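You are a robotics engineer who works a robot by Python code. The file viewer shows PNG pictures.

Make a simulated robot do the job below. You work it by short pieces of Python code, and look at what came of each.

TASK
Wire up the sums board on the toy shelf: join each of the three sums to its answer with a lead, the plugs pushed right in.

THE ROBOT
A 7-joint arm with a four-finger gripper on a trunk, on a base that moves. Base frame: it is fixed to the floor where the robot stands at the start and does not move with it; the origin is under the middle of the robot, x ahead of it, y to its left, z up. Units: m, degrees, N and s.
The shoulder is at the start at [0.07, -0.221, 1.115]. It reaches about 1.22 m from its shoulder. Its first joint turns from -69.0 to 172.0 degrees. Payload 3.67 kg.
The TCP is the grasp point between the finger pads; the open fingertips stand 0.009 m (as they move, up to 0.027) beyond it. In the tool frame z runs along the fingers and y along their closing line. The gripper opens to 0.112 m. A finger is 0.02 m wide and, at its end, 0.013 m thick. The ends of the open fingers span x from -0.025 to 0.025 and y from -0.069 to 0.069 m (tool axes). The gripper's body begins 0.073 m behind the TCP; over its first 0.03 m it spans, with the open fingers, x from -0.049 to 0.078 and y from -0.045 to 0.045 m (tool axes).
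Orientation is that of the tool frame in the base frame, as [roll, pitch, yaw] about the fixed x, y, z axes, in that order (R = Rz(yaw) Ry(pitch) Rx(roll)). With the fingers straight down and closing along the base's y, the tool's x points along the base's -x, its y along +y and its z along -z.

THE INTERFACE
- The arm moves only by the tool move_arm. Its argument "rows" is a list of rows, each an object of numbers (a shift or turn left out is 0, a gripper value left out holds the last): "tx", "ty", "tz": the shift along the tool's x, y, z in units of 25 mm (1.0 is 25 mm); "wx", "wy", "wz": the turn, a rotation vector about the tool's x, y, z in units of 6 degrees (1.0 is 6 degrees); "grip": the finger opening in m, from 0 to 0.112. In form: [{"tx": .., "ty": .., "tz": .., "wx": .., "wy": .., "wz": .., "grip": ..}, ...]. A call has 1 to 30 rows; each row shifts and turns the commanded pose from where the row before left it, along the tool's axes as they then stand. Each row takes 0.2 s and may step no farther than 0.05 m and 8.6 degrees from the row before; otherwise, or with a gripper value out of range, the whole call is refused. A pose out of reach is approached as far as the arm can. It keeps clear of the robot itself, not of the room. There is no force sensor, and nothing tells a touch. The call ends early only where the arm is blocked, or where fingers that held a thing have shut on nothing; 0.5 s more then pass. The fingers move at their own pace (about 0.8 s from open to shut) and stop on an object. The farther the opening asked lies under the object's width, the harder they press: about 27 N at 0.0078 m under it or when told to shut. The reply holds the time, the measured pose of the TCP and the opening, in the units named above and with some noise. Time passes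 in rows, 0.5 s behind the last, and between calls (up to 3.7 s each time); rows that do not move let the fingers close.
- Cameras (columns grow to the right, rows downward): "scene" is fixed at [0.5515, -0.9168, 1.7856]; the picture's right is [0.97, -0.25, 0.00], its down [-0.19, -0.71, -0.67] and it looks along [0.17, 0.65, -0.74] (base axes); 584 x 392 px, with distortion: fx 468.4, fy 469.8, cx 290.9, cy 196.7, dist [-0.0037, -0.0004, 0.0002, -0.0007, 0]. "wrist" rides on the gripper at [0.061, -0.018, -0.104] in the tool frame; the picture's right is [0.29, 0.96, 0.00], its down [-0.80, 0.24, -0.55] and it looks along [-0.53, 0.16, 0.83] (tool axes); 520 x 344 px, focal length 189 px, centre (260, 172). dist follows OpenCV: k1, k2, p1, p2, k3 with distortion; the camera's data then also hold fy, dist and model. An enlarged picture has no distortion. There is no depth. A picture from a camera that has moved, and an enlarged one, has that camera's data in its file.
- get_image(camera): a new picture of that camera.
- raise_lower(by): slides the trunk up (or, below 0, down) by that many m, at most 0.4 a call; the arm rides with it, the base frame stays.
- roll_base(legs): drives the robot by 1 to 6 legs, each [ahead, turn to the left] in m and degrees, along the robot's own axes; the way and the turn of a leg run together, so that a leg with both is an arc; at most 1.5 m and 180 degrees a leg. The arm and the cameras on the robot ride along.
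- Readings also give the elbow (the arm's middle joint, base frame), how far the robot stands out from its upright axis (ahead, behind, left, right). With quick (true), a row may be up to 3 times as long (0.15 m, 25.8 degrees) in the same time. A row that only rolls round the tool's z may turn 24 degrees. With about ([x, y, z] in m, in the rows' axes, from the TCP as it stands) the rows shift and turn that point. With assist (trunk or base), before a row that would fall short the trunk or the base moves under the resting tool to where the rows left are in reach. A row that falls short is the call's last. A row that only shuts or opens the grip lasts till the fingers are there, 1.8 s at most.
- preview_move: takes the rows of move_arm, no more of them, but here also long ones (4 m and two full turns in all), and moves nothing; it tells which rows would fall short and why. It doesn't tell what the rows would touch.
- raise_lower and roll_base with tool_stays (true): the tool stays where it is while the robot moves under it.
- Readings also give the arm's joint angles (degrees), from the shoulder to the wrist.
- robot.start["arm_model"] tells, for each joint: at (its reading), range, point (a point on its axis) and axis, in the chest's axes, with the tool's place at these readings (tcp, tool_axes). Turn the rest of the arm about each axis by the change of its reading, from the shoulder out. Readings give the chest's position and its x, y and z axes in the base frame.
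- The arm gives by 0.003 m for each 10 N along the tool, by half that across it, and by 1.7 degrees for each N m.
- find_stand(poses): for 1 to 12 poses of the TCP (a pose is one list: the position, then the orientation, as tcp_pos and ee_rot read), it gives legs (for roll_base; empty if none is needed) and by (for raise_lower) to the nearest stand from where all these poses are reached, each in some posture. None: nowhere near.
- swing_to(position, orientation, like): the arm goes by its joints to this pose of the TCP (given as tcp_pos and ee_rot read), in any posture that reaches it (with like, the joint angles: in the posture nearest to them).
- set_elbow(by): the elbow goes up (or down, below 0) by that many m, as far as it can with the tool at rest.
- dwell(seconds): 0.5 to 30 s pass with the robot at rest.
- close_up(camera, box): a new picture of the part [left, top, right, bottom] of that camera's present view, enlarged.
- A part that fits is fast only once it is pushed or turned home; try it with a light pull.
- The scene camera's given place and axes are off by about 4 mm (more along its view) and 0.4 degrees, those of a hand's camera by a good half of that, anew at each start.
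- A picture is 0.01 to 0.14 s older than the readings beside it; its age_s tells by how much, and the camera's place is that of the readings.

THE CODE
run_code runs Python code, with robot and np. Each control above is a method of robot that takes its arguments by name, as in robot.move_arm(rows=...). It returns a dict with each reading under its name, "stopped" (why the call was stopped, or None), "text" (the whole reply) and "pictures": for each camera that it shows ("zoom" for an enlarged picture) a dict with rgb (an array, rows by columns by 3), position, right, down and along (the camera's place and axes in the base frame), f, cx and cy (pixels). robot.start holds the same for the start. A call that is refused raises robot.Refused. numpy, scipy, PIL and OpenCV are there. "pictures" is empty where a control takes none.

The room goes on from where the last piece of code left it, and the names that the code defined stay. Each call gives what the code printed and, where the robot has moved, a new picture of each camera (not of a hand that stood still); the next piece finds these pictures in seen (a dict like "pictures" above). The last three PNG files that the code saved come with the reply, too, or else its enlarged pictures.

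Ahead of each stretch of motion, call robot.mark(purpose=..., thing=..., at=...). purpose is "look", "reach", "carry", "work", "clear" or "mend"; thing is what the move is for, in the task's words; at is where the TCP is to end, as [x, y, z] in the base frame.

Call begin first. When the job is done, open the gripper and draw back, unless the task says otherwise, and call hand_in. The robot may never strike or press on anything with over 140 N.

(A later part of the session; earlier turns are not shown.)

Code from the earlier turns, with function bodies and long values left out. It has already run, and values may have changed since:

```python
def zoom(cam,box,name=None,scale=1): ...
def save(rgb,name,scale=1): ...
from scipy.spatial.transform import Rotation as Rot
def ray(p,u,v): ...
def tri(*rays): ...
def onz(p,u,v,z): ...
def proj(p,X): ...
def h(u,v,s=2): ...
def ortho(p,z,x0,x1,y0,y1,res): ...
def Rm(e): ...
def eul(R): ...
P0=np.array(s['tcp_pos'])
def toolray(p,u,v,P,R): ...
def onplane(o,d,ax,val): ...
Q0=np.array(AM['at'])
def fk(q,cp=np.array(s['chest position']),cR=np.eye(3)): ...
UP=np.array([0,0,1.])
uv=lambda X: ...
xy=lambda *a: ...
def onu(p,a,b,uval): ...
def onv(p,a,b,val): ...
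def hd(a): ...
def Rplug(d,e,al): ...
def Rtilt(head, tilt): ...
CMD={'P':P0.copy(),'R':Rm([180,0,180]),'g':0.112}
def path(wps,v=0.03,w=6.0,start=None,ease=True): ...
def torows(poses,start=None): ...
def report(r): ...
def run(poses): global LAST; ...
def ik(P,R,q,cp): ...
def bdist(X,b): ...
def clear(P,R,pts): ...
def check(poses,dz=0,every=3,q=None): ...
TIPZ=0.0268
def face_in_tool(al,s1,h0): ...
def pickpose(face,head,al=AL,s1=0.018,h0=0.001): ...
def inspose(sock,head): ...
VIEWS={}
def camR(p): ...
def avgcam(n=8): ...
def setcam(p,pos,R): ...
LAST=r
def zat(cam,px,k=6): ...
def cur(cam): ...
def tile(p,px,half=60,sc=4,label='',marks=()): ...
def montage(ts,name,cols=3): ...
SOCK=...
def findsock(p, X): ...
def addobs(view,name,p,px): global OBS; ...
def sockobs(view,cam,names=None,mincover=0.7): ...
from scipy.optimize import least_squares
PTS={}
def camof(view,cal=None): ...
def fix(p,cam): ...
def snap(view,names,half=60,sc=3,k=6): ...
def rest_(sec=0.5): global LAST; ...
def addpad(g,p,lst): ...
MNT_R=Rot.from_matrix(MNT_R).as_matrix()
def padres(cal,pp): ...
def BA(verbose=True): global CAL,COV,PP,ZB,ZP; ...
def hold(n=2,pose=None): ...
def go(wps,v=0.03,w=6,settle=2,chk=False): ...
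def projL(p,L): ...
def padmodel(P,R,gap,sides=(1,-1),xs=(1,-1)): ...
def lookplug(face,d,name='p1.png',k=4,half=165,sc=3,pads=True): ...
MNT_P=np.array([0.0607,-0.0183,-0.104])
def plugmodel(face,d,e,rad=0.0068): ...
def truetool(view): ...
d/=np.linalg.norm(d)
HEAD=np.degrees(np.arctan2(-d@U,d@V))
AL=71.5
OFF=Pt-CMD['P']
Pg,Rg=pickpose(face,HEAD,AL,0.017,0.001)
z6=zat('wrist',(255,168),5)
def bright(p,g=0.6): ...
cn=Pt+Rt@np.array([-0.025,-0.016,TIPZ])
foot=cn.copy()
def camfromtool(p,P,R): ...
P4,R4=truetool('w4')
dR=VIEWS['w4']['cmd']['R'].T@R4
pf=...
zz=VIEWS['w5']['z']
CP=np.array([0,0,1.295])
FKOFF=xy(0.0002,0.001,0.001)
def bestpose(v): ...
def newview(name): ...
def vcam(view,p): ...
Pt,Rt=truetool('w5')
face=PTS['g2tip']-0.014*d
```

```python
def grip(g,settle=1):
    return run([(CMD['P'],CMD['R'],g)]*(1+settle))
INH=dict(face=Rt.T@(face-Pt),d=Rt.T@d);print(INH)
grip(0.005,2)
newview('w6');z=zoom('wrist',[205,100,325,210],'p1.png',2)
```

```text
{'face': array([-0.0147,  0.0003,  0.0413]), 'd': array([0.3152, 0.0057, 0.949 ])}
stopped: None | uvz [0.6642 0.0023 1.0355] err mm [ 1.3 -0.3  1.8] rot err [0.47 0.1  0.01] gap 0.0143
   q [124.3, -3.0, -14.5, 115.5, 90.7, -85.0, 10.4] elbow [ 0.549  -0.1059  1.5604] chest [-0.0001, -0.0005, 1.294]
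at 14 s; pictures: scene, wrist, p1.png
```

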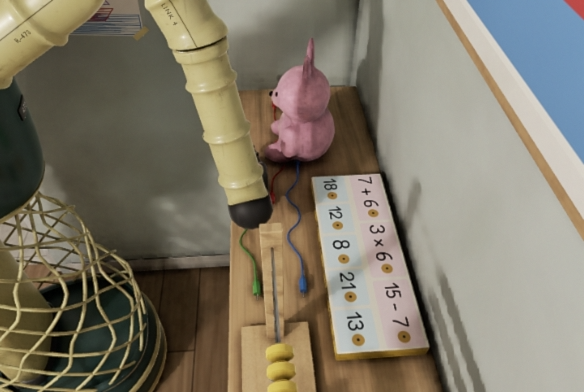

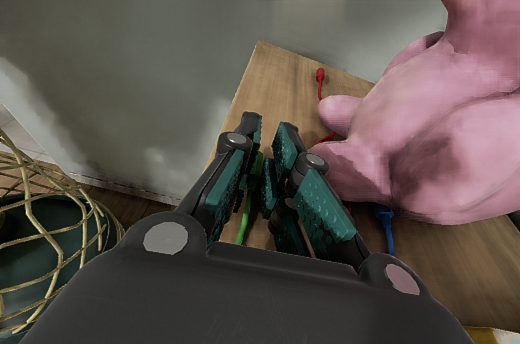

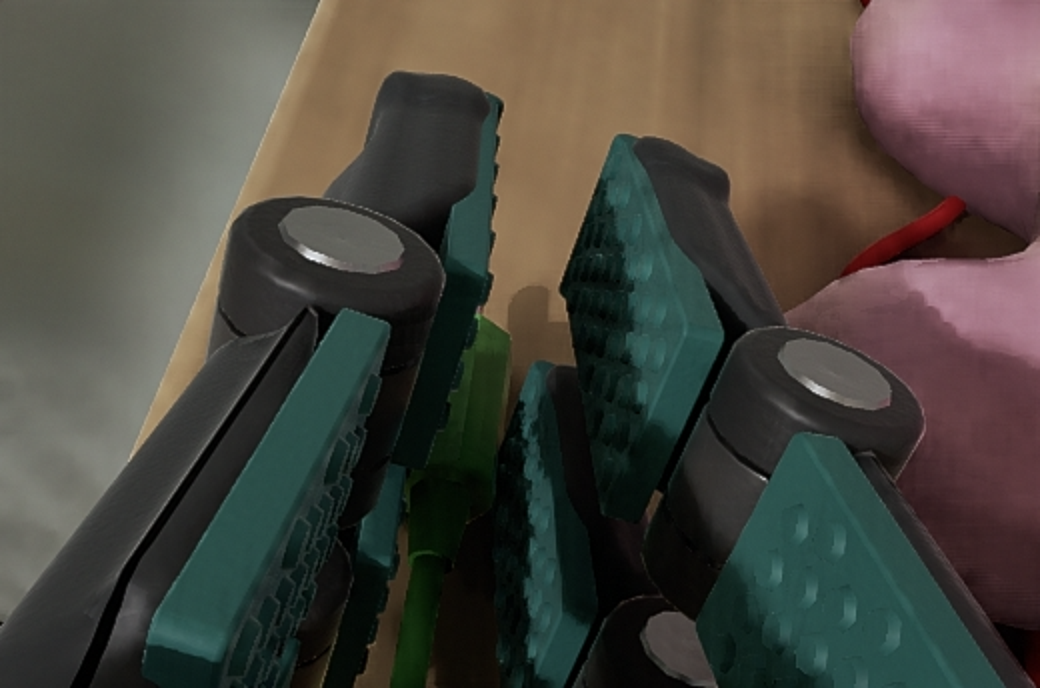

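```python
VIEWS['w6']['z']['body']=zat('wrist',(258,168),6);REF=VIEWS['w6']['z']['body']
def fpath(wps,v=0.03,w=6,F=None):
    F=INH['face'] if F is None else F
    pl=path(wps,v,w,start=(CMD['P']+CMD['R']@F,CMD['R'],CMD['g']))
    return [(p-R@F,R,g) for p,R,g in pl]
def fgo(wps,v=0.03,w=6,settle=2,chk=False):
    pl=fpath(wps,v,w)
    if chk: check(pl,every=4)
    return run(pl+hold(settle,pl[-1]))
def mark(purpose,thing,P): robot.mark(purpose=purpose,thing=thing,at=[float(x) for x in P])
Rins=Rtilt(0,AL-90)
mark('carry','green lead, plug to the answer 8',SOCK['8']-Rins@INH['face'])
f0=CMD['P']+CMD['R']@INH['face']
pl=fpath([(f0+xy(0,-0.005,0.02),Rtilt(2,AL-3)),(xy(0.70,-0.09,1.085),Rtilt(0,AL-50)),(xy(0.81,-0.25,1.085),Rins)],v=0.028)
check(pl,every=4);print(robot.preview_move(rows=torows(pl))['text'])
run(pl+hold(2,pl[-1]));newview('w7')
ts=sockobs('w7','wrist');
z=zat('wrist',(258,168),6);VIEWS['w7']['z']['body']=z
def inhand_overlay(z,label=''):
    pf=bright(camfromtool(z,np.zeros(3),np.eye(3)));return tile(pf,(260,172),150,2,label,projL(pf,plugmodel(INH['face'],INH['d'],np.array([1.,0,0]),0.007)))
montage([inhand_overlay(REF,'at grasp'),inhand_overlay(z,'now')],'p1.png',2)
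def scene_overlay(view,half=110,sc=4,extra=()):
    Pt,Rt=truetool(view);f=Pt+Rt@INH['face'];p0=fix(cur('scene'),'scene');z=zat('scene',proj(p0,f));VIEWS[view]['z']['scene']=z;pf=bright(fix(z,'scene'),0.75)
    c=proj(pf,f);print('pred tip',proj(pf,f+0.014*Rt@INH['d']))
    return [tile(pf,c,half,sc,'',projL(pf,plugmodel(f,Rt@INH['d'],Rt[:,0],0.007)+list(extra))),tile(pf,c,half,sc)]
montage(scene_overlay('w7',80,4),'p2.png',2)
```

```text
0 [0.663 0.    1.05 ] [127.  -4. -15. 117.  91. -84.  12.] el [ 0.53 -0.1   1.58] {'abacus': 0.158, 'wall': 0.262} 
4 [ 0.672 -0.034  1.106] [137. -16. -23. 119.  85. -75.  25.] el [ 0.45 -0.01  1.64] {'abacus': 0.169, 'wall': 0.257} 
8 [ 0.697 -0.087  1.129] [140. -23. -28. 116.  71. -64.  38.] el [0.4  0.04 1.65] {'abacus': 0.19, 'wall': 0.236} 
12 [ 0.744 -0.151  1.127] [139. -23. -29. 109.  50. -51.  54.] el [0.41 0.04 1.64] {'abacus': 0.211, 'wall': 0.189} 
16 [ 0.81  -0.223  1.119] [131. -23. -34.  99.  29. -46.  70.] el [0.46 0.05 1.59] {'abacus': 0.173, 'wall': 0.123} 
every row is in reach
stopped: None | uvz [ 0.8088 -0.221   1.1187] err mm [-0.9  1.9 -0.8] rot err [0.  0.4 0. ] gap 0.0143
   q [136.0, -13.7, -22.0, 99.5, 9.7, -42.1, 85.5] elbow [ 0.4591 -0.0296  1.6389] chest [-0.0012, 0.0002, 1.295]
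w7 12 [280.2 196.1] r 0.0112 cover 1.00
w7 13 [270.6 184.7] r 0.0110 cover 1.00
w7 7+6 [293.6 192.6] r 0.0113 cover 1.00
w7 3x6 [275.4 189.2] r 0.0112 cover 0.75
pred tip [291.1094 221.7838]
at 18 s; pictures: scene, wrist, p1.png, p2.png
```

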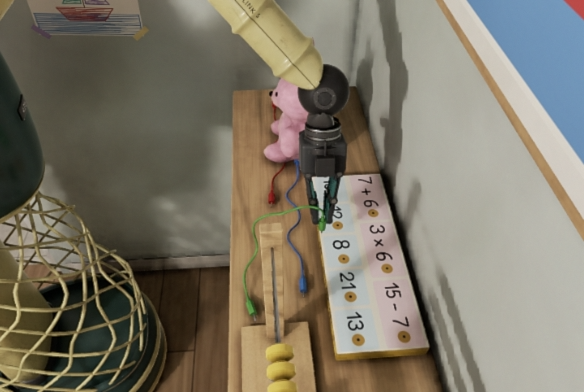

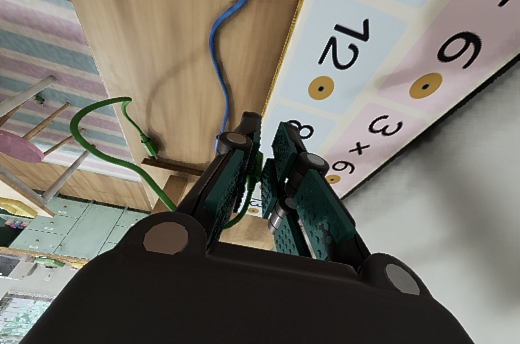

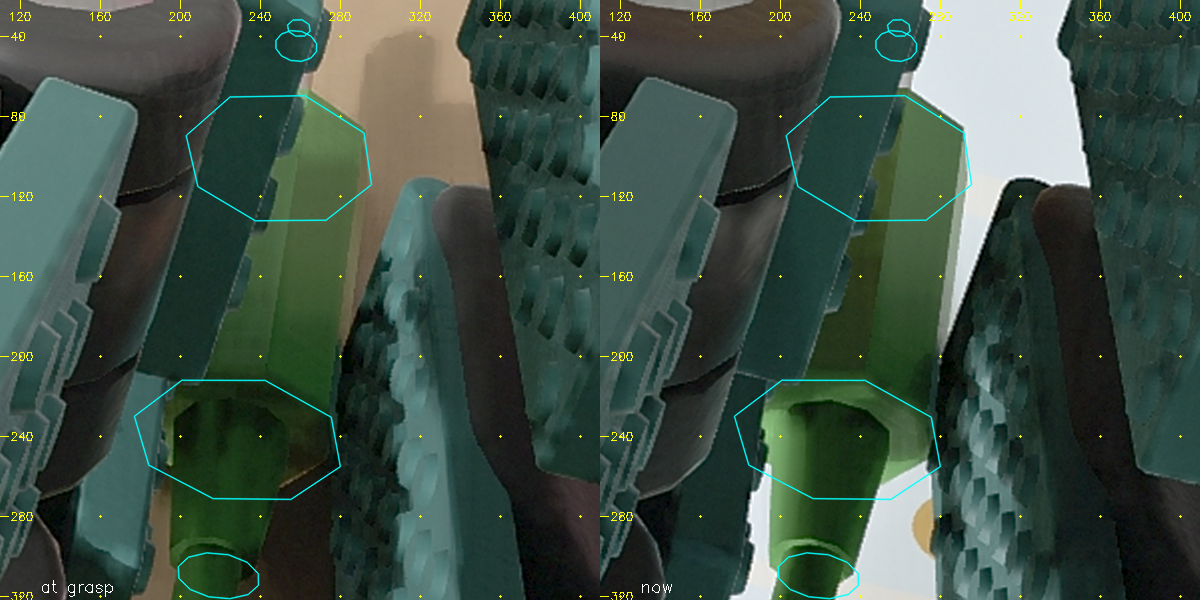

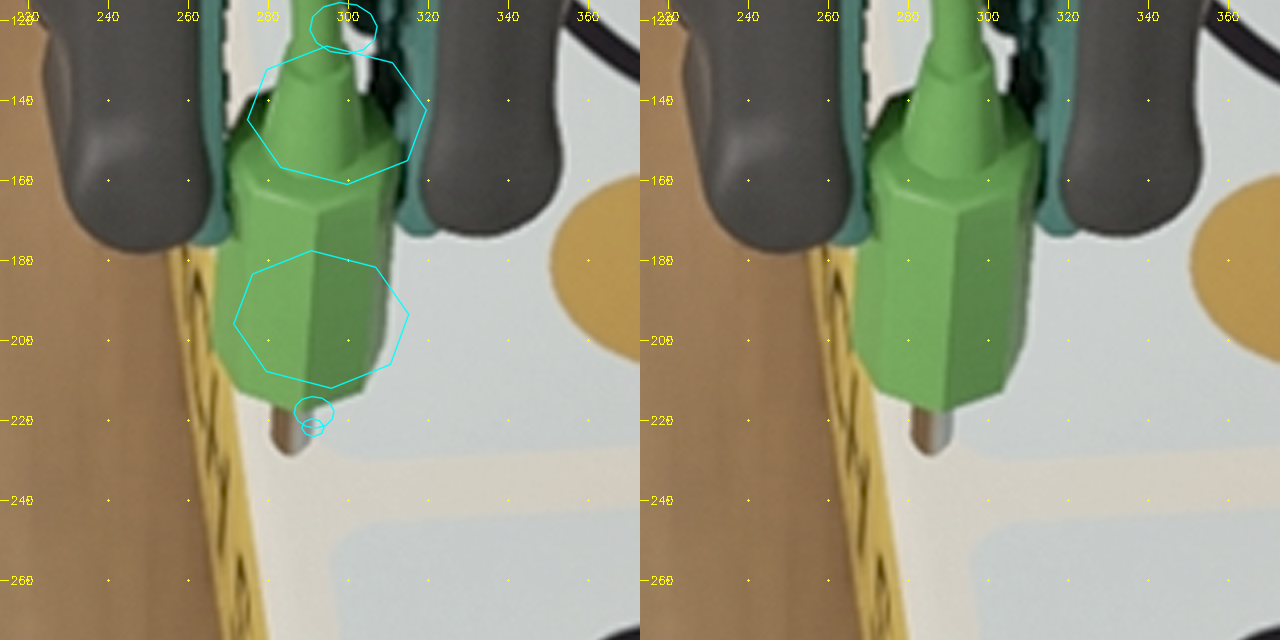

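```python
BA()
z=zoom('scene',[215,195,345,340],'p1.png',2);zw=zoom('wrist',[55,80,235,220],'p2.png',2)
montage(scene_overlay('w7',80,4),'p3.png',2)
```

```text
cal [  1.8   1.6  -4.8  -0.5  -1.7 -10.4  -0.9  -2.3   0.8   0.3   0.2   0.7] pad [24.6  5.2  8.7 26.8 45.9  0.6] 
sd [2.3 2.7 2.1 2.6 2.2 2.2 0.2 0.3 0.5 1.4 1.4 1.3 0.7 1. ] ZB 1.0292 ZP 1.0069 cost 33.7
big res []
w3 [-0.1  0.1 -0.1 -0.1 -0.2  0. ]
w4 [ 0.2  0.1 -0.  -0.2  0.1 -0. ]
w5 [ 0.1 -0.2  0.2  0.5  0.4 -0.1]
w7 [-0.3  0.1 -0.2  0.1 -0.5 -0.3]
12 [ 0.8498 -0.2024  1.0292]
13 [ 0.8522 -0.4542  1.0292]
15-7 [ 0.9323 -0.4535  1.0292]
18 [ 0.8489 -0.1184  1.0292]
21 [ 0.8514 -0.3702  1.0292]
3x6 [ 0.9309 -0.3134  1.0292]
7+6 [ 0.9296 -0.1736  1.0292]
8 [ 0.8505 -0.2863  1.0292]
b1tip [ 0.7669 -0.353   1.0069]
ear1 [0.801  0.0422 1.2776]
eye [0.7364 0.0625 1.1719]
g1tip [ 0.6796 -0.3541  1.0069]
g2boot [0.6633 0.0022 1.007 ]
g2tip [0.6609 0.0515 1.0069]
nose [0.7249 0.0942 1.1518]
r1tip [ 0.7139 -0.124   1.0069]
r2boot [0.7351 0.2321 1.0069]
r2tip [0.7382 0.2815 1.0069]
pred tip [289.4541 222.9183]
at 18 s; pictures: p1.png, p2.png, p3.png
```

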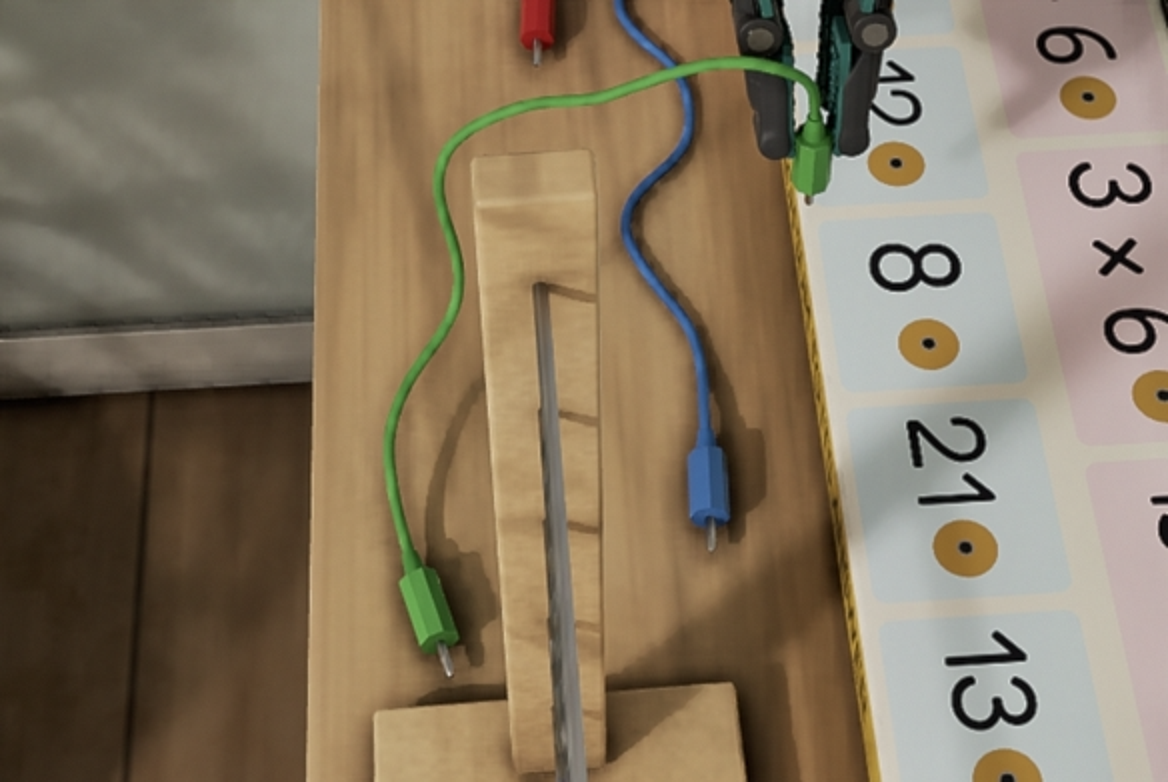

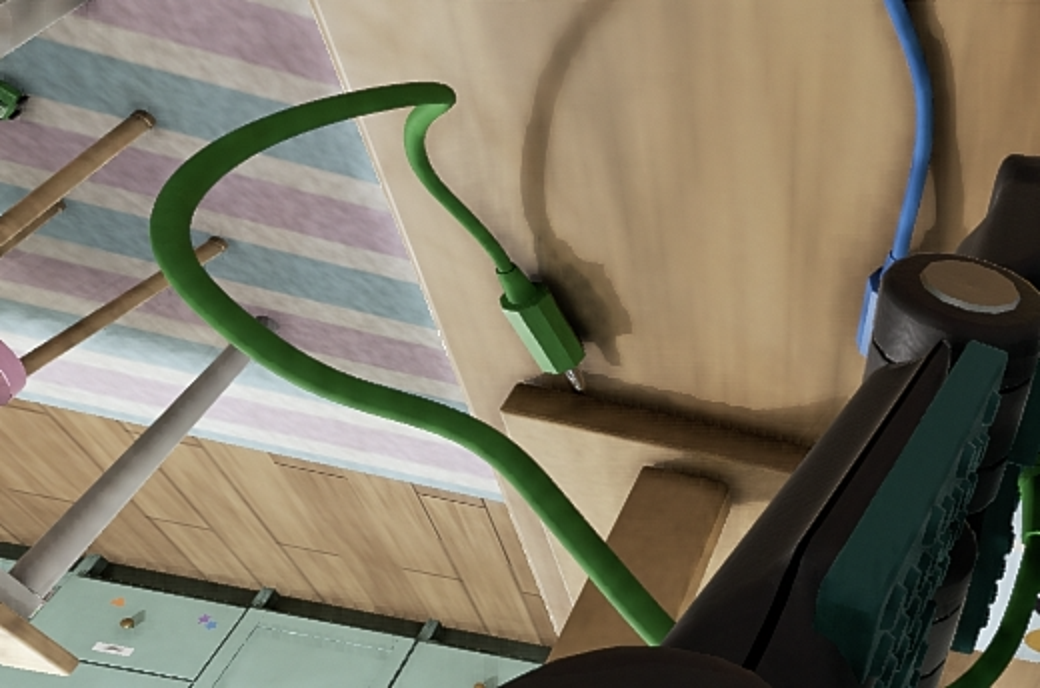

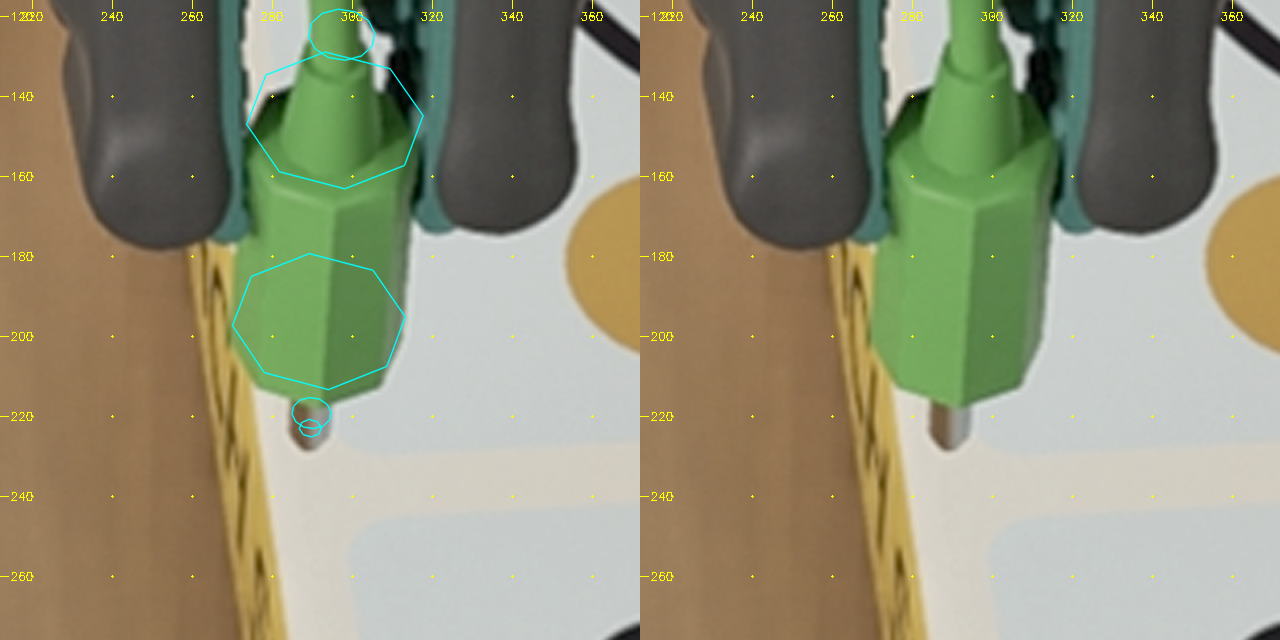

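```python
def feat(name,face,d,e):
    e=e-d*(e@d);e=e/np.linalg.norm(e);y=np.cross(d,e)
    if name=='tip': return face+0.0138*d
    if name=='boot': return face-0.0356*d
    if name=='face': return face
    if name=='rear': return face-0.026*d
    if name=='mid': return face-0.0128*d
    k=int(name[1:]);a=k*np.pi/4
    return face-(0 if name[0]=='f' else 0.025)*d+0.007*(np.cos(a)*e+np.sin(a)*y)
def fitplug(obs,face,d,e,sp=0.003,sr=0.08,extra=None):
    def un(x):
        R=Rot.from_rotvec(x[3:]).as_matrix();d2=R@d;return face-0.02*d+x[:3]+0.02*d2,d2,R@e
    def res(x):
        f,d2,e2=un(x);r=[]
        for p,n,px,sg in obs: r+=list((proj(p,feat(n,f,d2,e2))-np.array(px))/sg)
        return np.array(r+list(x[:3]/sp)+list(x[3:]/sr)+(extra(f,d2) if extra else []))
    so=least_squares(res,np.zeros(6),x_scale=[.001]*3+[.02]*3);print('res',so.fun[:2*len(obs)].round(1),'sd',np.sqrt(np.diag(np.linalg.inv(so.jac.T@so.jac))))
    return un(so.x)
def intool(p,view):
    Pt,Rt=truetool(view);p=fix(p,'scene');return setcam(p,Rt.T@(p['position']-Pt),Rt.T@camR(p))
wt=lambda z: camfromtool(z,np.zeros(3),np.eye(3))
pw=wt(VIEWS['w7']['z']['body']);ps=intool(VIEWS['w7']['z']['scene'],'w7')
WOBS=[(pw,'f0',(263.5,66),1.2),(pw,'f1',(292,85),1.2),(pw,'boot',(215,301),2)]
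ycon=lambda f,d:[(f-0.02*d)[1]/0.0003]
f,d,e=fitplug(WOBS+[(ps,'tip',(289.2,226.8),1.5),(ps,'f4',(293,217.5),1.5),(ps,'r4',(295.2,167.7),1.5),(ps,'boot',(296,132),2)],INH['face'],INH['d'],np.array([1.,0,0]),0.001,0.04,ycon)
print(f,d,e,INH)
INH=dict(face=f,d=d,e=e)
def upright(R):
    a=R@INH['d'];ax=np.cross(a,-UP);return Rot.from_rotvec(ax/max(np.linalg.norm(ax),1e-9)*np.arctan2(np.linalg.norm(ax),-a[2])).as_matrix()@R
Rins=upright(Rins)
fgo([(SOCK['8']+xy(-0.008,0.006,0.036),Rins),(SOCK['8']+[0,0,0.0138+0.004],Rins)],v=0.018)
newview('w8');ts=sockobs('w8','wrist',mincover=0.55)
def sockring(k,r=0.0108): return [np.array([SOCK[k]+r*np.array([np.cos(a),np.sin(a),0]) for a in np.linspace(0,2*np.pi,40)])]
BA(False)
def both(view,k):
    z=zat('wrist',(258,160),5);VIEWS[view]['z']['body']=z;Pt,Rt=truetool(view);pf=bright(vcam(view,z))
    f=Pt+Rt@INH['face'];d=Rt@INH['d'];print('tip-socket mm',uv(f+0.0138*d-SOCK[k])*1000,'dir',uv(d))
    montage([tile(pf,(260,172),160,2,'',projL(pf,plugmodel(f,d,Rt@INH['e'],0.007)+sockring(k))),tile(pf,(260,172),160,2)],'p1.png',2)
    montage(scene_overlay(view,80,4,sockring(k)),'p2.png',2)
both('w8','8')
```

```text
res [-0.2 -0.  -0.1  0.2  0.2 -0.2  0.3 -0.5  0.1 -0.2  0.7  0.6 -0.1 -1. ] sd [0.0002 0.0001 0.0002 0.0119 0.011  0.0198]
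[-0.0148  0.0002  0.0426] [0.3213 0.0172 0.9468] [ 0.9996  0.0271 -0.0068] {'face': array([-0.0147,  0.0003,  0.0413]), 'd': array([0.3152, 0.0057, 0.949 ])}
stopped: None | uvz [ 0.8507 -0.2589  1.083 ] err mm [-0.2 -0.4  0.4] rot err [-0.03  0.14  0.03] gap 0.0143
   q [129.6, -9.9, -24.2, 92.3, 8.8, -43.1, 84.5] elbow [ 0.5077 -0.0572  1.5958] chest [-0.0007, 0.0002, 1.295]
w8 12 [260.3 169.4] r 0.0112 cover 1.00
w8 8 [261.1 192.7] r 0.0112 cover 0.47
w8 21 [233.2 191.9] r 0.0140 cover 0.19
w8 13 [260.5 186.1] r 0.0109 cover 0.33
w8 7+6 [268.6 198.7] r 0.0113 cover 1.00
w8 3x6 [262.3 187.1] r 0.0109 cover 0.33
cal [  1.7   2.   -4.3  -0.1  -1.6 -10.7  -0.8  -2.3   0.8   0.5  -0.1   0.9] pad [24.6  5.2  8.7 26.8 45.9  0.6] 
sd [2.2 2.8 1.9 2.6 2.2 2.1 0.2 0.3 0.5 1.3 1.4 1.3 0.6 0.9] ZB 1.0294 ZP 1.0070 cost 34.7
big res []
w4 [ 0.2  0.1 -0.  -0.2  0.1 -0. ]
w5 [ 0.1 -0.2  0.2  0.5  0.3 -0.1]
w7 [-0.5 -0.  -0.  -0.  -0.3 -0.8]
w8 [ 0.1  0.1 -0.1  0.2 -0.4  0.7]
tip-socket mm [0.0718 0.5318 2.8365] dir [-0.0004  0.0025 -1.    ]
pred tip [286.9614 220.6984]
at 19 s; pictures: scene, wrist, p1.png, p2.png
```

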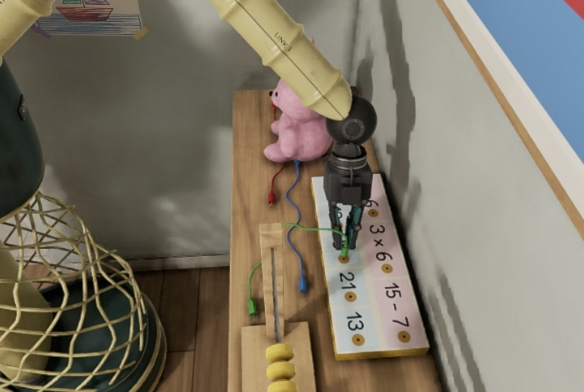

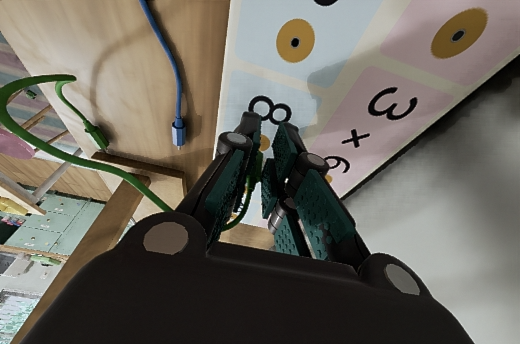

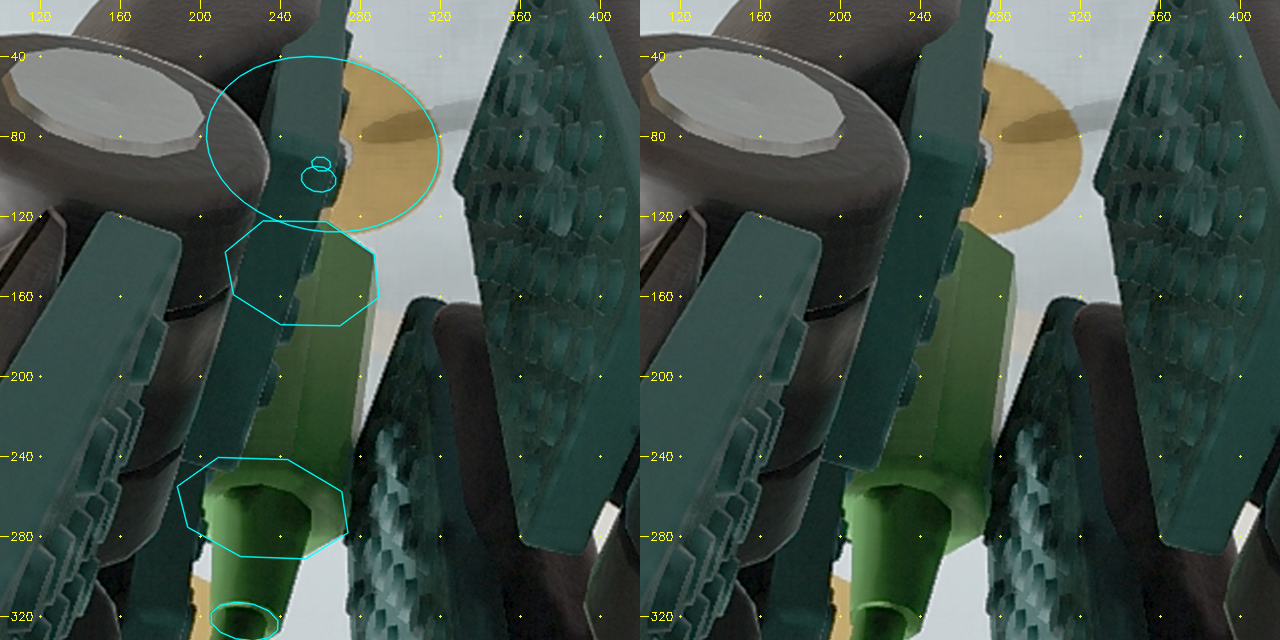

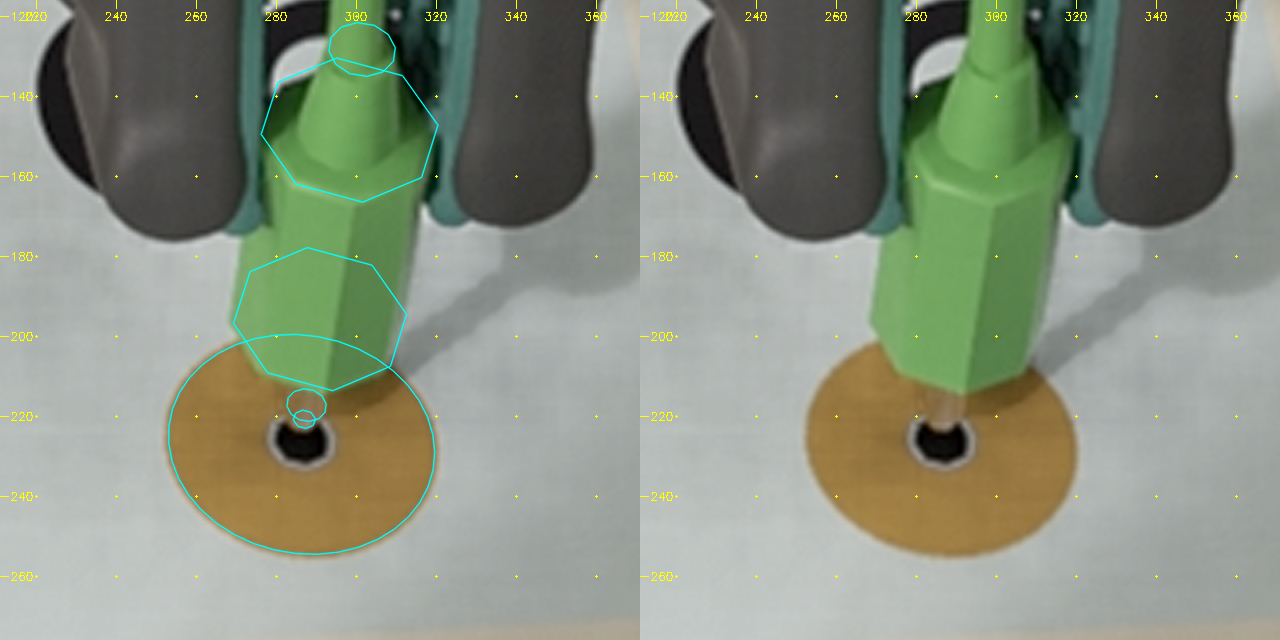

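```python
def facecmd(): return CMD['P']+CMD['R']@INH['face']
def fkerr():
    p_,R_,_,_=fk(np.array(LAST['joint angles']),CP);print('   fk-cmd mm',(uv(p_-FKOFF-CMD['P'])*1000).round(1),np.degrees(Rot.from_matrix(CMD['R'].T@R_).as_rotvec()).round(2))
mark('work','green lead, plug into the answer 8',SOCK['8']-Rins@INH['face'])
fkerr();f0=facecmd()
fgo([(f0+xy(0,-0.0004,-0.002),None),(f0+xy(0,-0.0004,-0.011),None)],v=0.003);fkerr()
newview('w9');sockobs('w9','wrist',['12','7+6']);BA(False);both('w9','8')
```

```text
fk-cmd mm [-0.2  0.5 -1.4] [-0.03  0.13 -0.03]
stopped: None | uvz [ 0.8506 -0.2579  1.0717] err mm [-0.3  1.   0.1] rot err [ 0.07 -0.06  0.03] gap 0.0143
   q [128.7, -9.9, -24.3, 92.1, 8.9, -42.6, 84.8] elbow [ 0.5077 -0.0539  1.5925] chest [-0.0011, 0.0001, 1.295]
   fk-cmd mm [ 0.4 -0.2 -0.3] [ 0.1  -0.08  0.11]
w9 12 [279.6 192.7] r 0.0112 cover 1.00
w9 7+6 [313.4 166.8] r 0.0114 cover 1.00
cal [  1.5   1.9  -4.7  -0.2  -1.5 -10.1  -0.8  -2.2   0.6   0.7  -0.1   1.1] pad [24.6  5.2  8.6 26.8 46.   0.7] 
sd [2.2 2.8 1.9 2.6 2.2 2.1 0.2 0.3 0.5 1.3 1.4 1.3 0.6 0.9] ZB 1.0293 ZP 1.0071 cost 36.5
big res []
w5 [ 0.1 -0.2  0.2  0.5  0.3 -0.1]
w7 [-0.6 -0.2 -0.2 -0.1 -0.6 -0.7]
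w8 [ 0.1 -0.1 -0.3  0.1 -0.8  0.8]
w9 [ 0.1  0.6  0.4  0.2  0.7 -0.2]
tip-socket mm [ 0.3135  0.2868 -6.9021] dir [-0.0014 -0.0011 -1.    ]
pred tip [288.1211 220.4707]
at 21 s; pictures: scene, wrist, p1.png, p2.png
```

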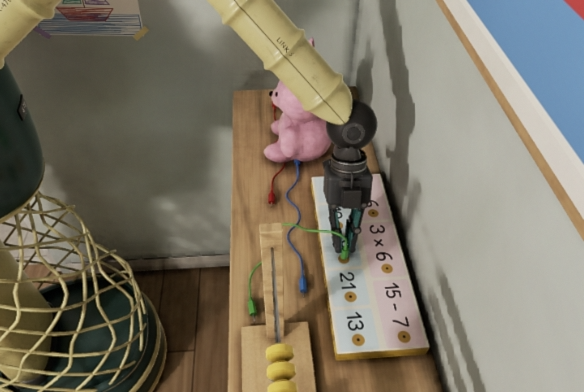

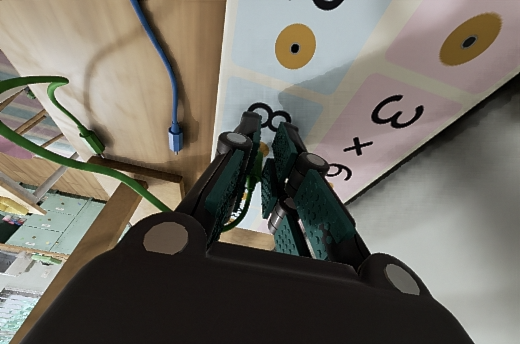

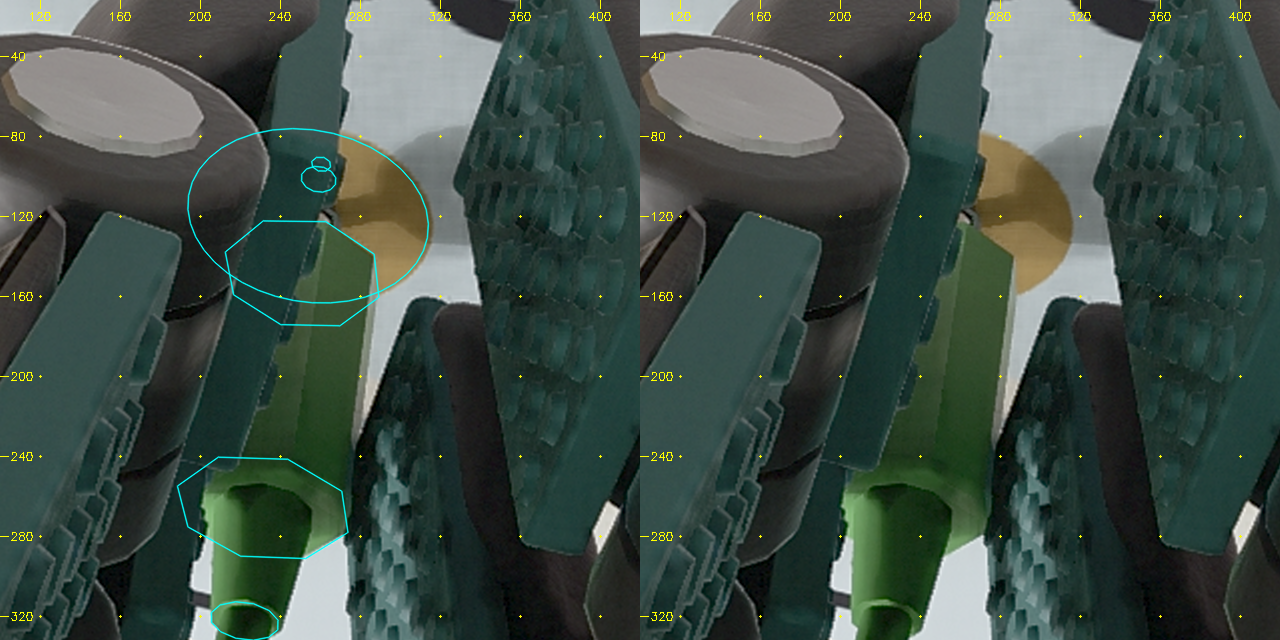

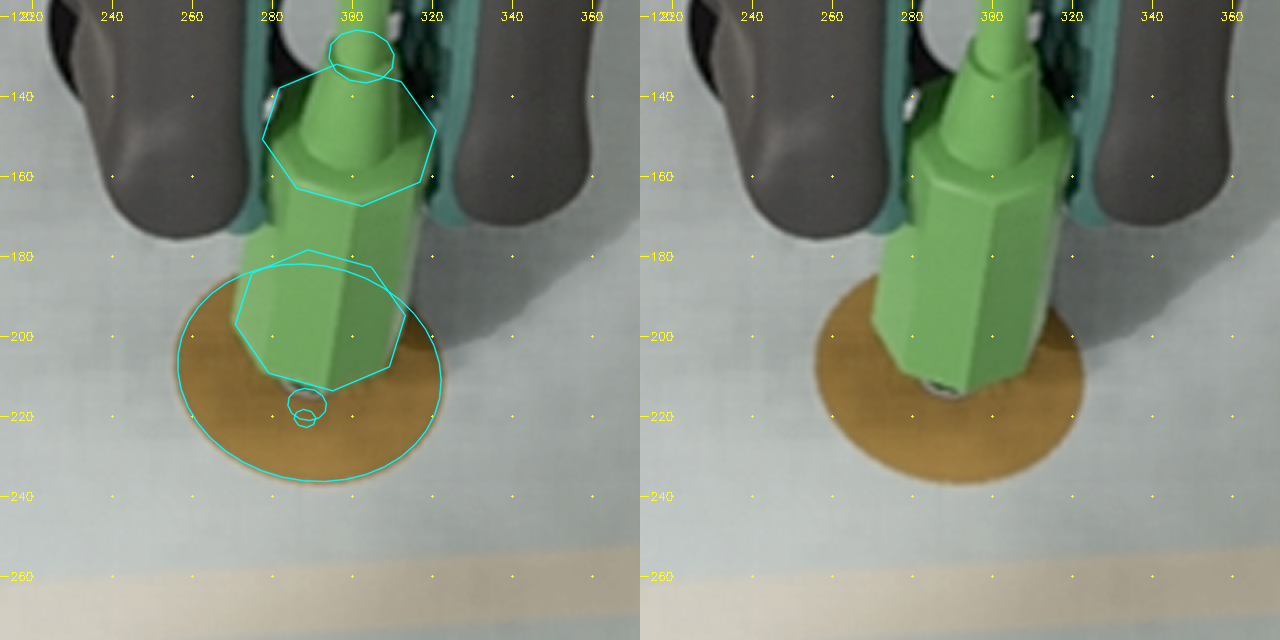

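```python
f0=facecmd()
fgo([(f0+xy(-0.0002,-0.0002,-0.011),None)],v=0.003);fkerr()
newview('wa');sockobs('wa','wrist',['12','7+6']);BA(False);both('wa','8')
```

```text
stopped: None | uvz [ 0.8512 -0.2572  1.0645] err mm [0.5 2.  3.9] rot err [-0.1  -0.36  0.13] gap 0.0143
   q [128.1, -10.1, -24.3, 92.2, 9.0, -41.8, 85.0] elbow [ 0.5111 -0.056   1.5845] chest [-0.0014, 0.0004, 1.295]
   fk-cmd mm [0.6 0.8 3. ] [-0.12 -0.32  0.07]
wa 12 [272.1 185.4] r 0.0112 cover 1.00
wa 7+6 [346.5 185. ] r 0.0114 cover 1.00
cal [ 1.5  1.9 -5.2 -0.4 -1.5 -9.6 -0.8 -2.2  0.5  1.  -0.1  1.3] pad [24.6  5.3  8.6 26.8 46.   0.7] 
sd [2.2 2.8 1.8 2.6 2.2 2.1 0.2 0.3 0.5 1.3 1.4 1.3 0.6 0.9] ZB 1.0291 ZP 1.0071 cost 42.7
big res []
w7 [-0.6 -0.3 -0.3 -0.1 -0.8 -0.8]
w8 [ 0.1 -0.2 -0.6 -0.  -1.   0.8]
w9 [ 0.1  0.4  0.1  0.2  0.5 -0.2]
wa [-0.   0.3  2.4  0.1  0.6 -0. ]
tip-socket mm [  0.4481   0.1878 -13.8568] dir [ 0.0032 -0.0054 -1.    ]
pred tip [289.5668 221.1127]
at 22 s; pictures: scene, wrist, p1.png, p2.png
```

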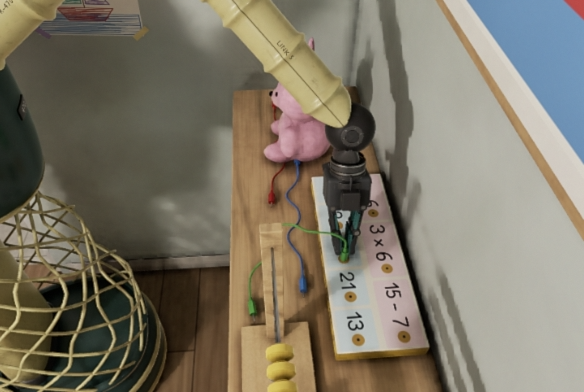

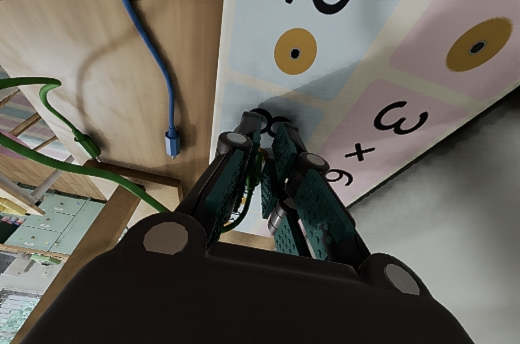

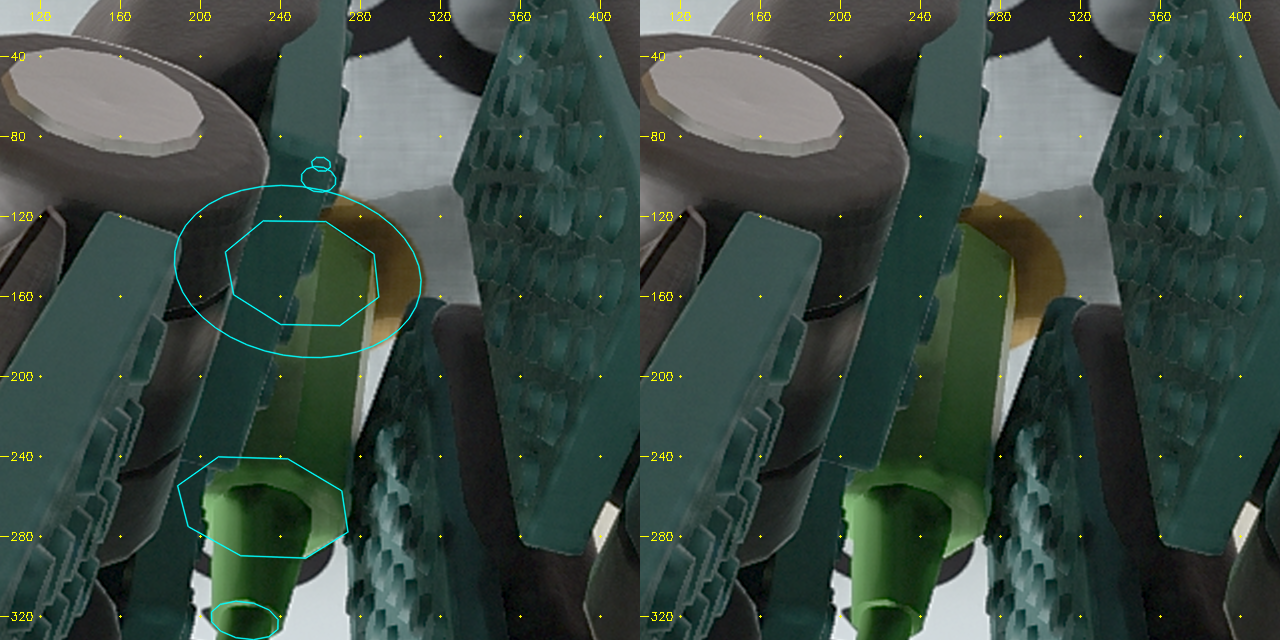

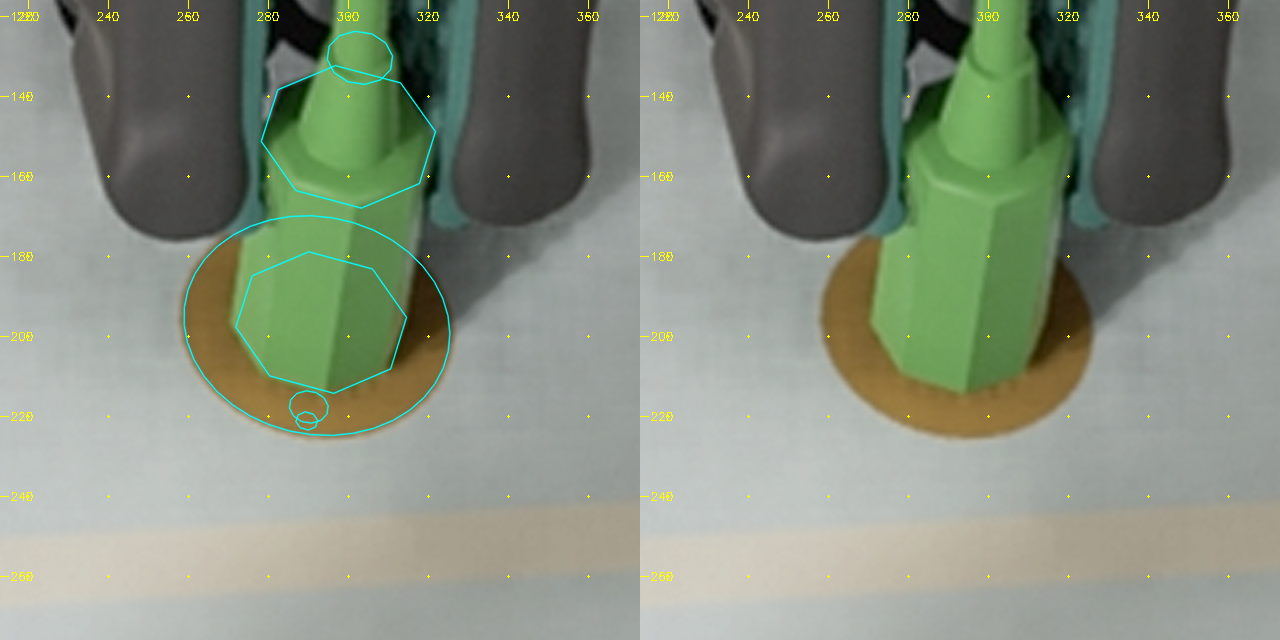

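```python
LOOSE=np.array([.003]*3+[.003]*3)
for k in('w9','wa'): VIEWS[k]['sg']=LOOSE
def sockzoom(k): return zat('scene',proj(fix(cur('scene'),'scene'),SOCK[k]))
def seat(k,zs,labels,name='p3.png'):
    ts=[]
    for z,l in zip(zs,labels):
        pf=bright(fix(z,'scene'),0.75);ts.append(tile(pf,proj(pf,SOCK[k])-[0,10],50,5,l,projL(pf,sockring(k,0.007))))
    montage(ts,name,len(ts))
zA=sockzoom('8')
fgo([(facecmd()+[0,0,0.0055],None)],v=0.003);fkerr()
newview('wb');VIEWS['wb']['sg']=LOOSE;sockobs('wb','wrist',['12','7+6']);BA(False);both('wb','8')
seat('8',[zA,sockzoom('8')],['pressed','pulled'])
```

```text
stopped: None | uvz [ 0.8516 -0.2576  1.0648] err mm [ 0.9  1.5 -1.3] rot err [0.17 0.34 0.02] gap 0.0143
   q [128.3, -9.7, -24.1, 92.1, 9.1, -42.2, 84.7] elbow [ 0.5142 -0.0586  1.589 ] chest [-0.0007, -0.0001, 1.2949]
   fk-cmd mm [ 0.2  0.7 -1.3] [0.15 0.21 0.04]
wb 12 [275.  186.1] r 0.0112 cover 1.00
wb 7+6 [343.8 184.6] r 0.0114 cover 1.00
cal [  1.6   2.   -4.4  -0.1  -1.6 -10.6  -0.9  -2.3   0.8   0.5  -0.    0.9] pad [24.6  5.2  8.7 26.8 45.9  0.6] 
sd [2.2 2.8 1.9 2.6 2.2 2.1 0.2 0.3 0.5 1.3 1.4 1.3 0.6 0.9] ZB 1.0294 ZP 1.0070 cost 35.3
big res []
w8 [ 0.1  0.1 -0.2  0.2 -0.5  0.8]
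w9 [ 0.1  0.8  0.6 -0.   0.5 -0.5]
wa [ 0.   0.7  3.  -0.1  0.5 -0.4]
wb [ 0.5  0.3 -0.2  0.   0.1 -0.1]
tip-socket mm [  0.3758   0.4045 -13.6482] dir [-0.0029  0.0045 -1.    ]
pred tip [289.2617 220.2405]
at 24 s; pictures: scene, wrist, p1.png, p2.png, p3.png
```

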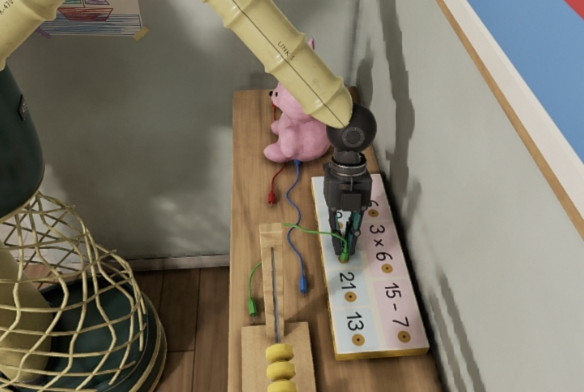

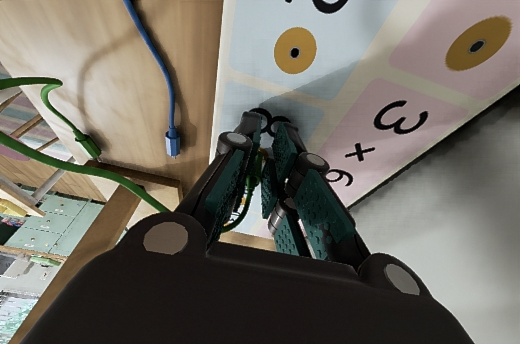

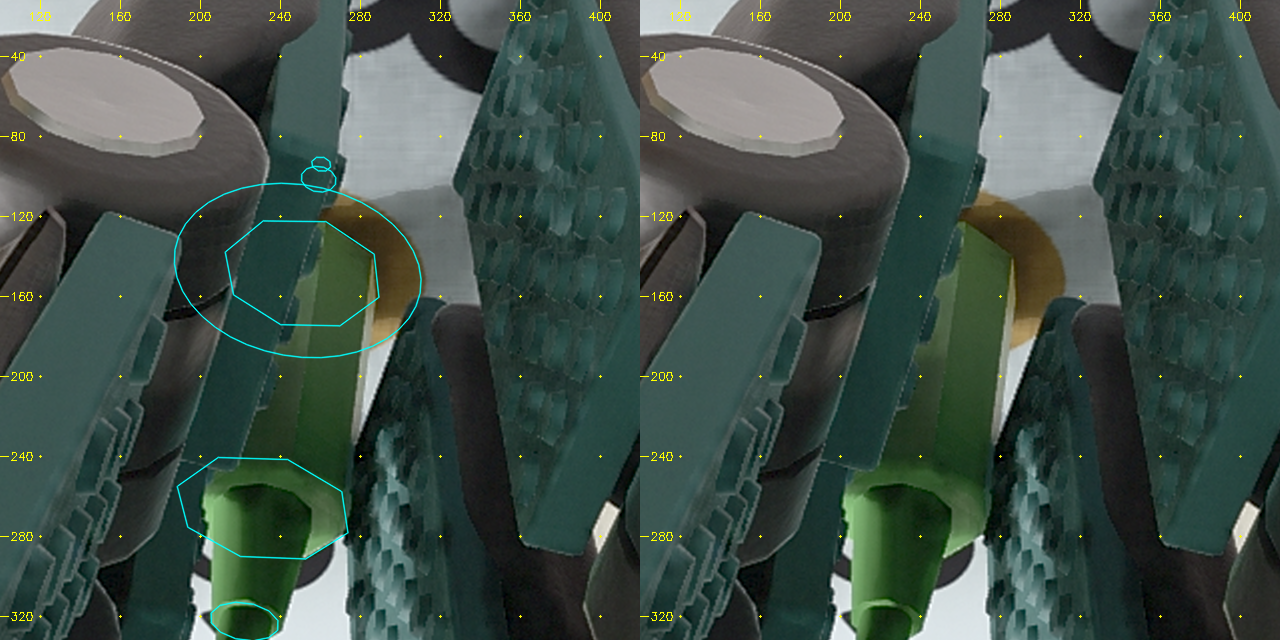

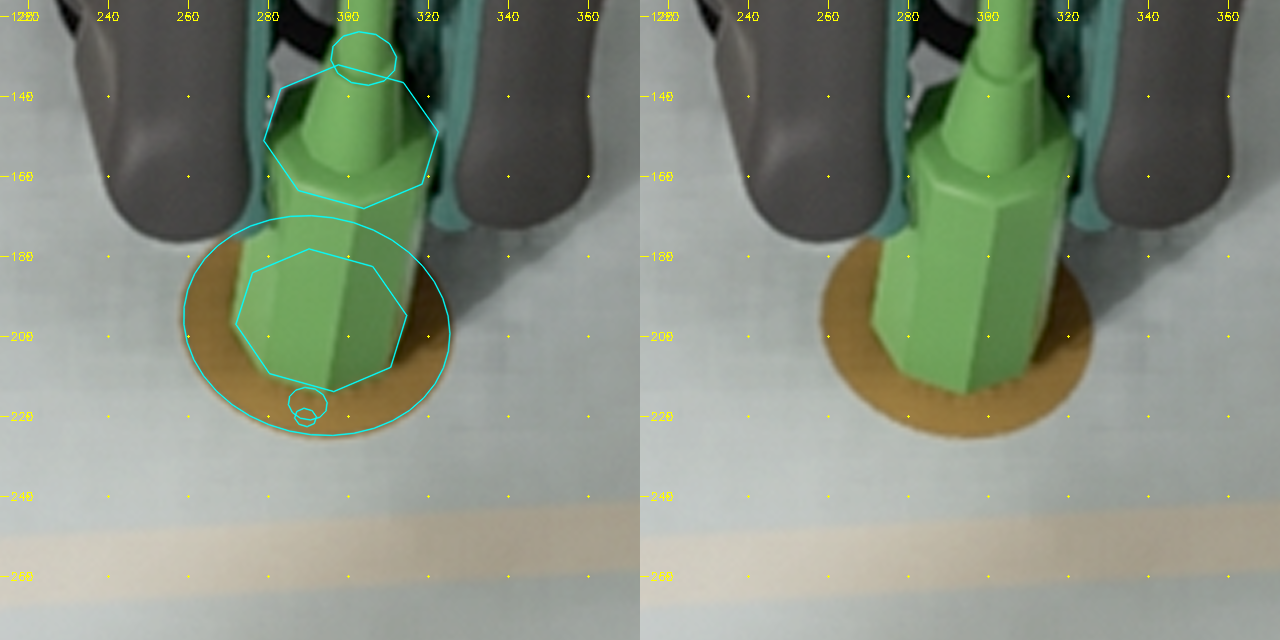

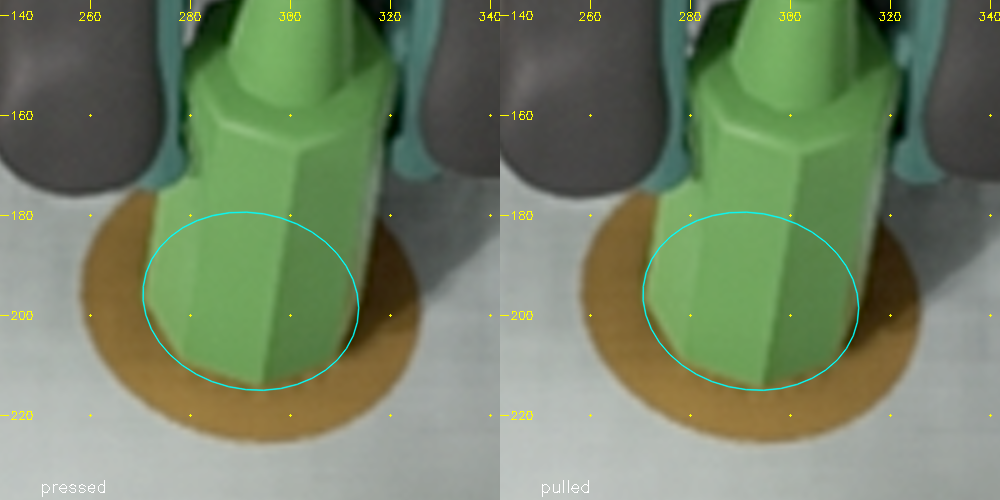

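```python
f0=facecmd()
mark('clear','green lead, plug in the answer 8',CMD['P']+xy(-0.01,0.05,0.07))
P1=CMD['P']-[0,0,0.001]
run([(P1,CMD['R'],0.031)]*2+path([(P1+xy(0,0.015,0.012),None),(P1+xy(-0.01,0.05,0.07),Rtilt(8,-16))],v=0.022,start=(P1,CMD['R'],0.031))+hold(2,(P1+xy(-0.01,0.05,0.07),Rtilt(8,-16),0.031)))
newview('wc');sockobs('wc','wrist');BA(False)
zs=zoom('scene',[225,205,365,335],'p1.png',2);zw=zoom('wrist',[30,70,270,240],'p2.png',2)
```

```text
stopped: None | uvz [ 0.8402 -0.2091  1.1372] err mm [-0.5  0.1  2.1] rot err [ 0.13 -0.1   0.1 ] gap 0.0308
   q [136.6, -11.4, -20.1, 95.6, 8.5, -43.4, 79.2] elbow [ 0.4629 -0.0472  1.6444] chest [0.0003, 0.0001, 1.2951]
wc 12 [275.6 191. ] r 0.0111 cover 1.00
wc 8 [270.2 184.9] r 0.0110 cover 0.81
wc 21 [271.5 181.1] r 0.0095 cover 0.44
wc 7+6 [276.2 192. ] r 0.0112 cover 1.00
wc 15-7 [264.8 179.9] r 0.0112 cover 1.00
cal [  1.7   2.1  -4.6  -0.   -1.5 -10.7  -0.8  -2.3   0.6  -0.2  -0.2   0.6] pad [24.6  5.2  8.6 26.8 45.9  0.7] 
sd [2.2 2.6 1.9 2.5 2.1 2.1 0.2 0.3 0.5 1.2 1.3 1.3 0.6 0.9] ZB 1.0294 ZP 1.0070 cost 39.3
big res []
w9 [ 0.3  0.7  0.5  0.   0.3 -0.2]
wa [ 0.2  0.5  2.9 -0.1  0.3 -0.1]
wb [ 0.7  0.1 -0.2  0.  -0.   0.2]
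wc [-0.4  1.   0.2 -0.4  0.2 -1.4]
at 26 s; pictures: scene, wrist, p1.png, p2.png
```

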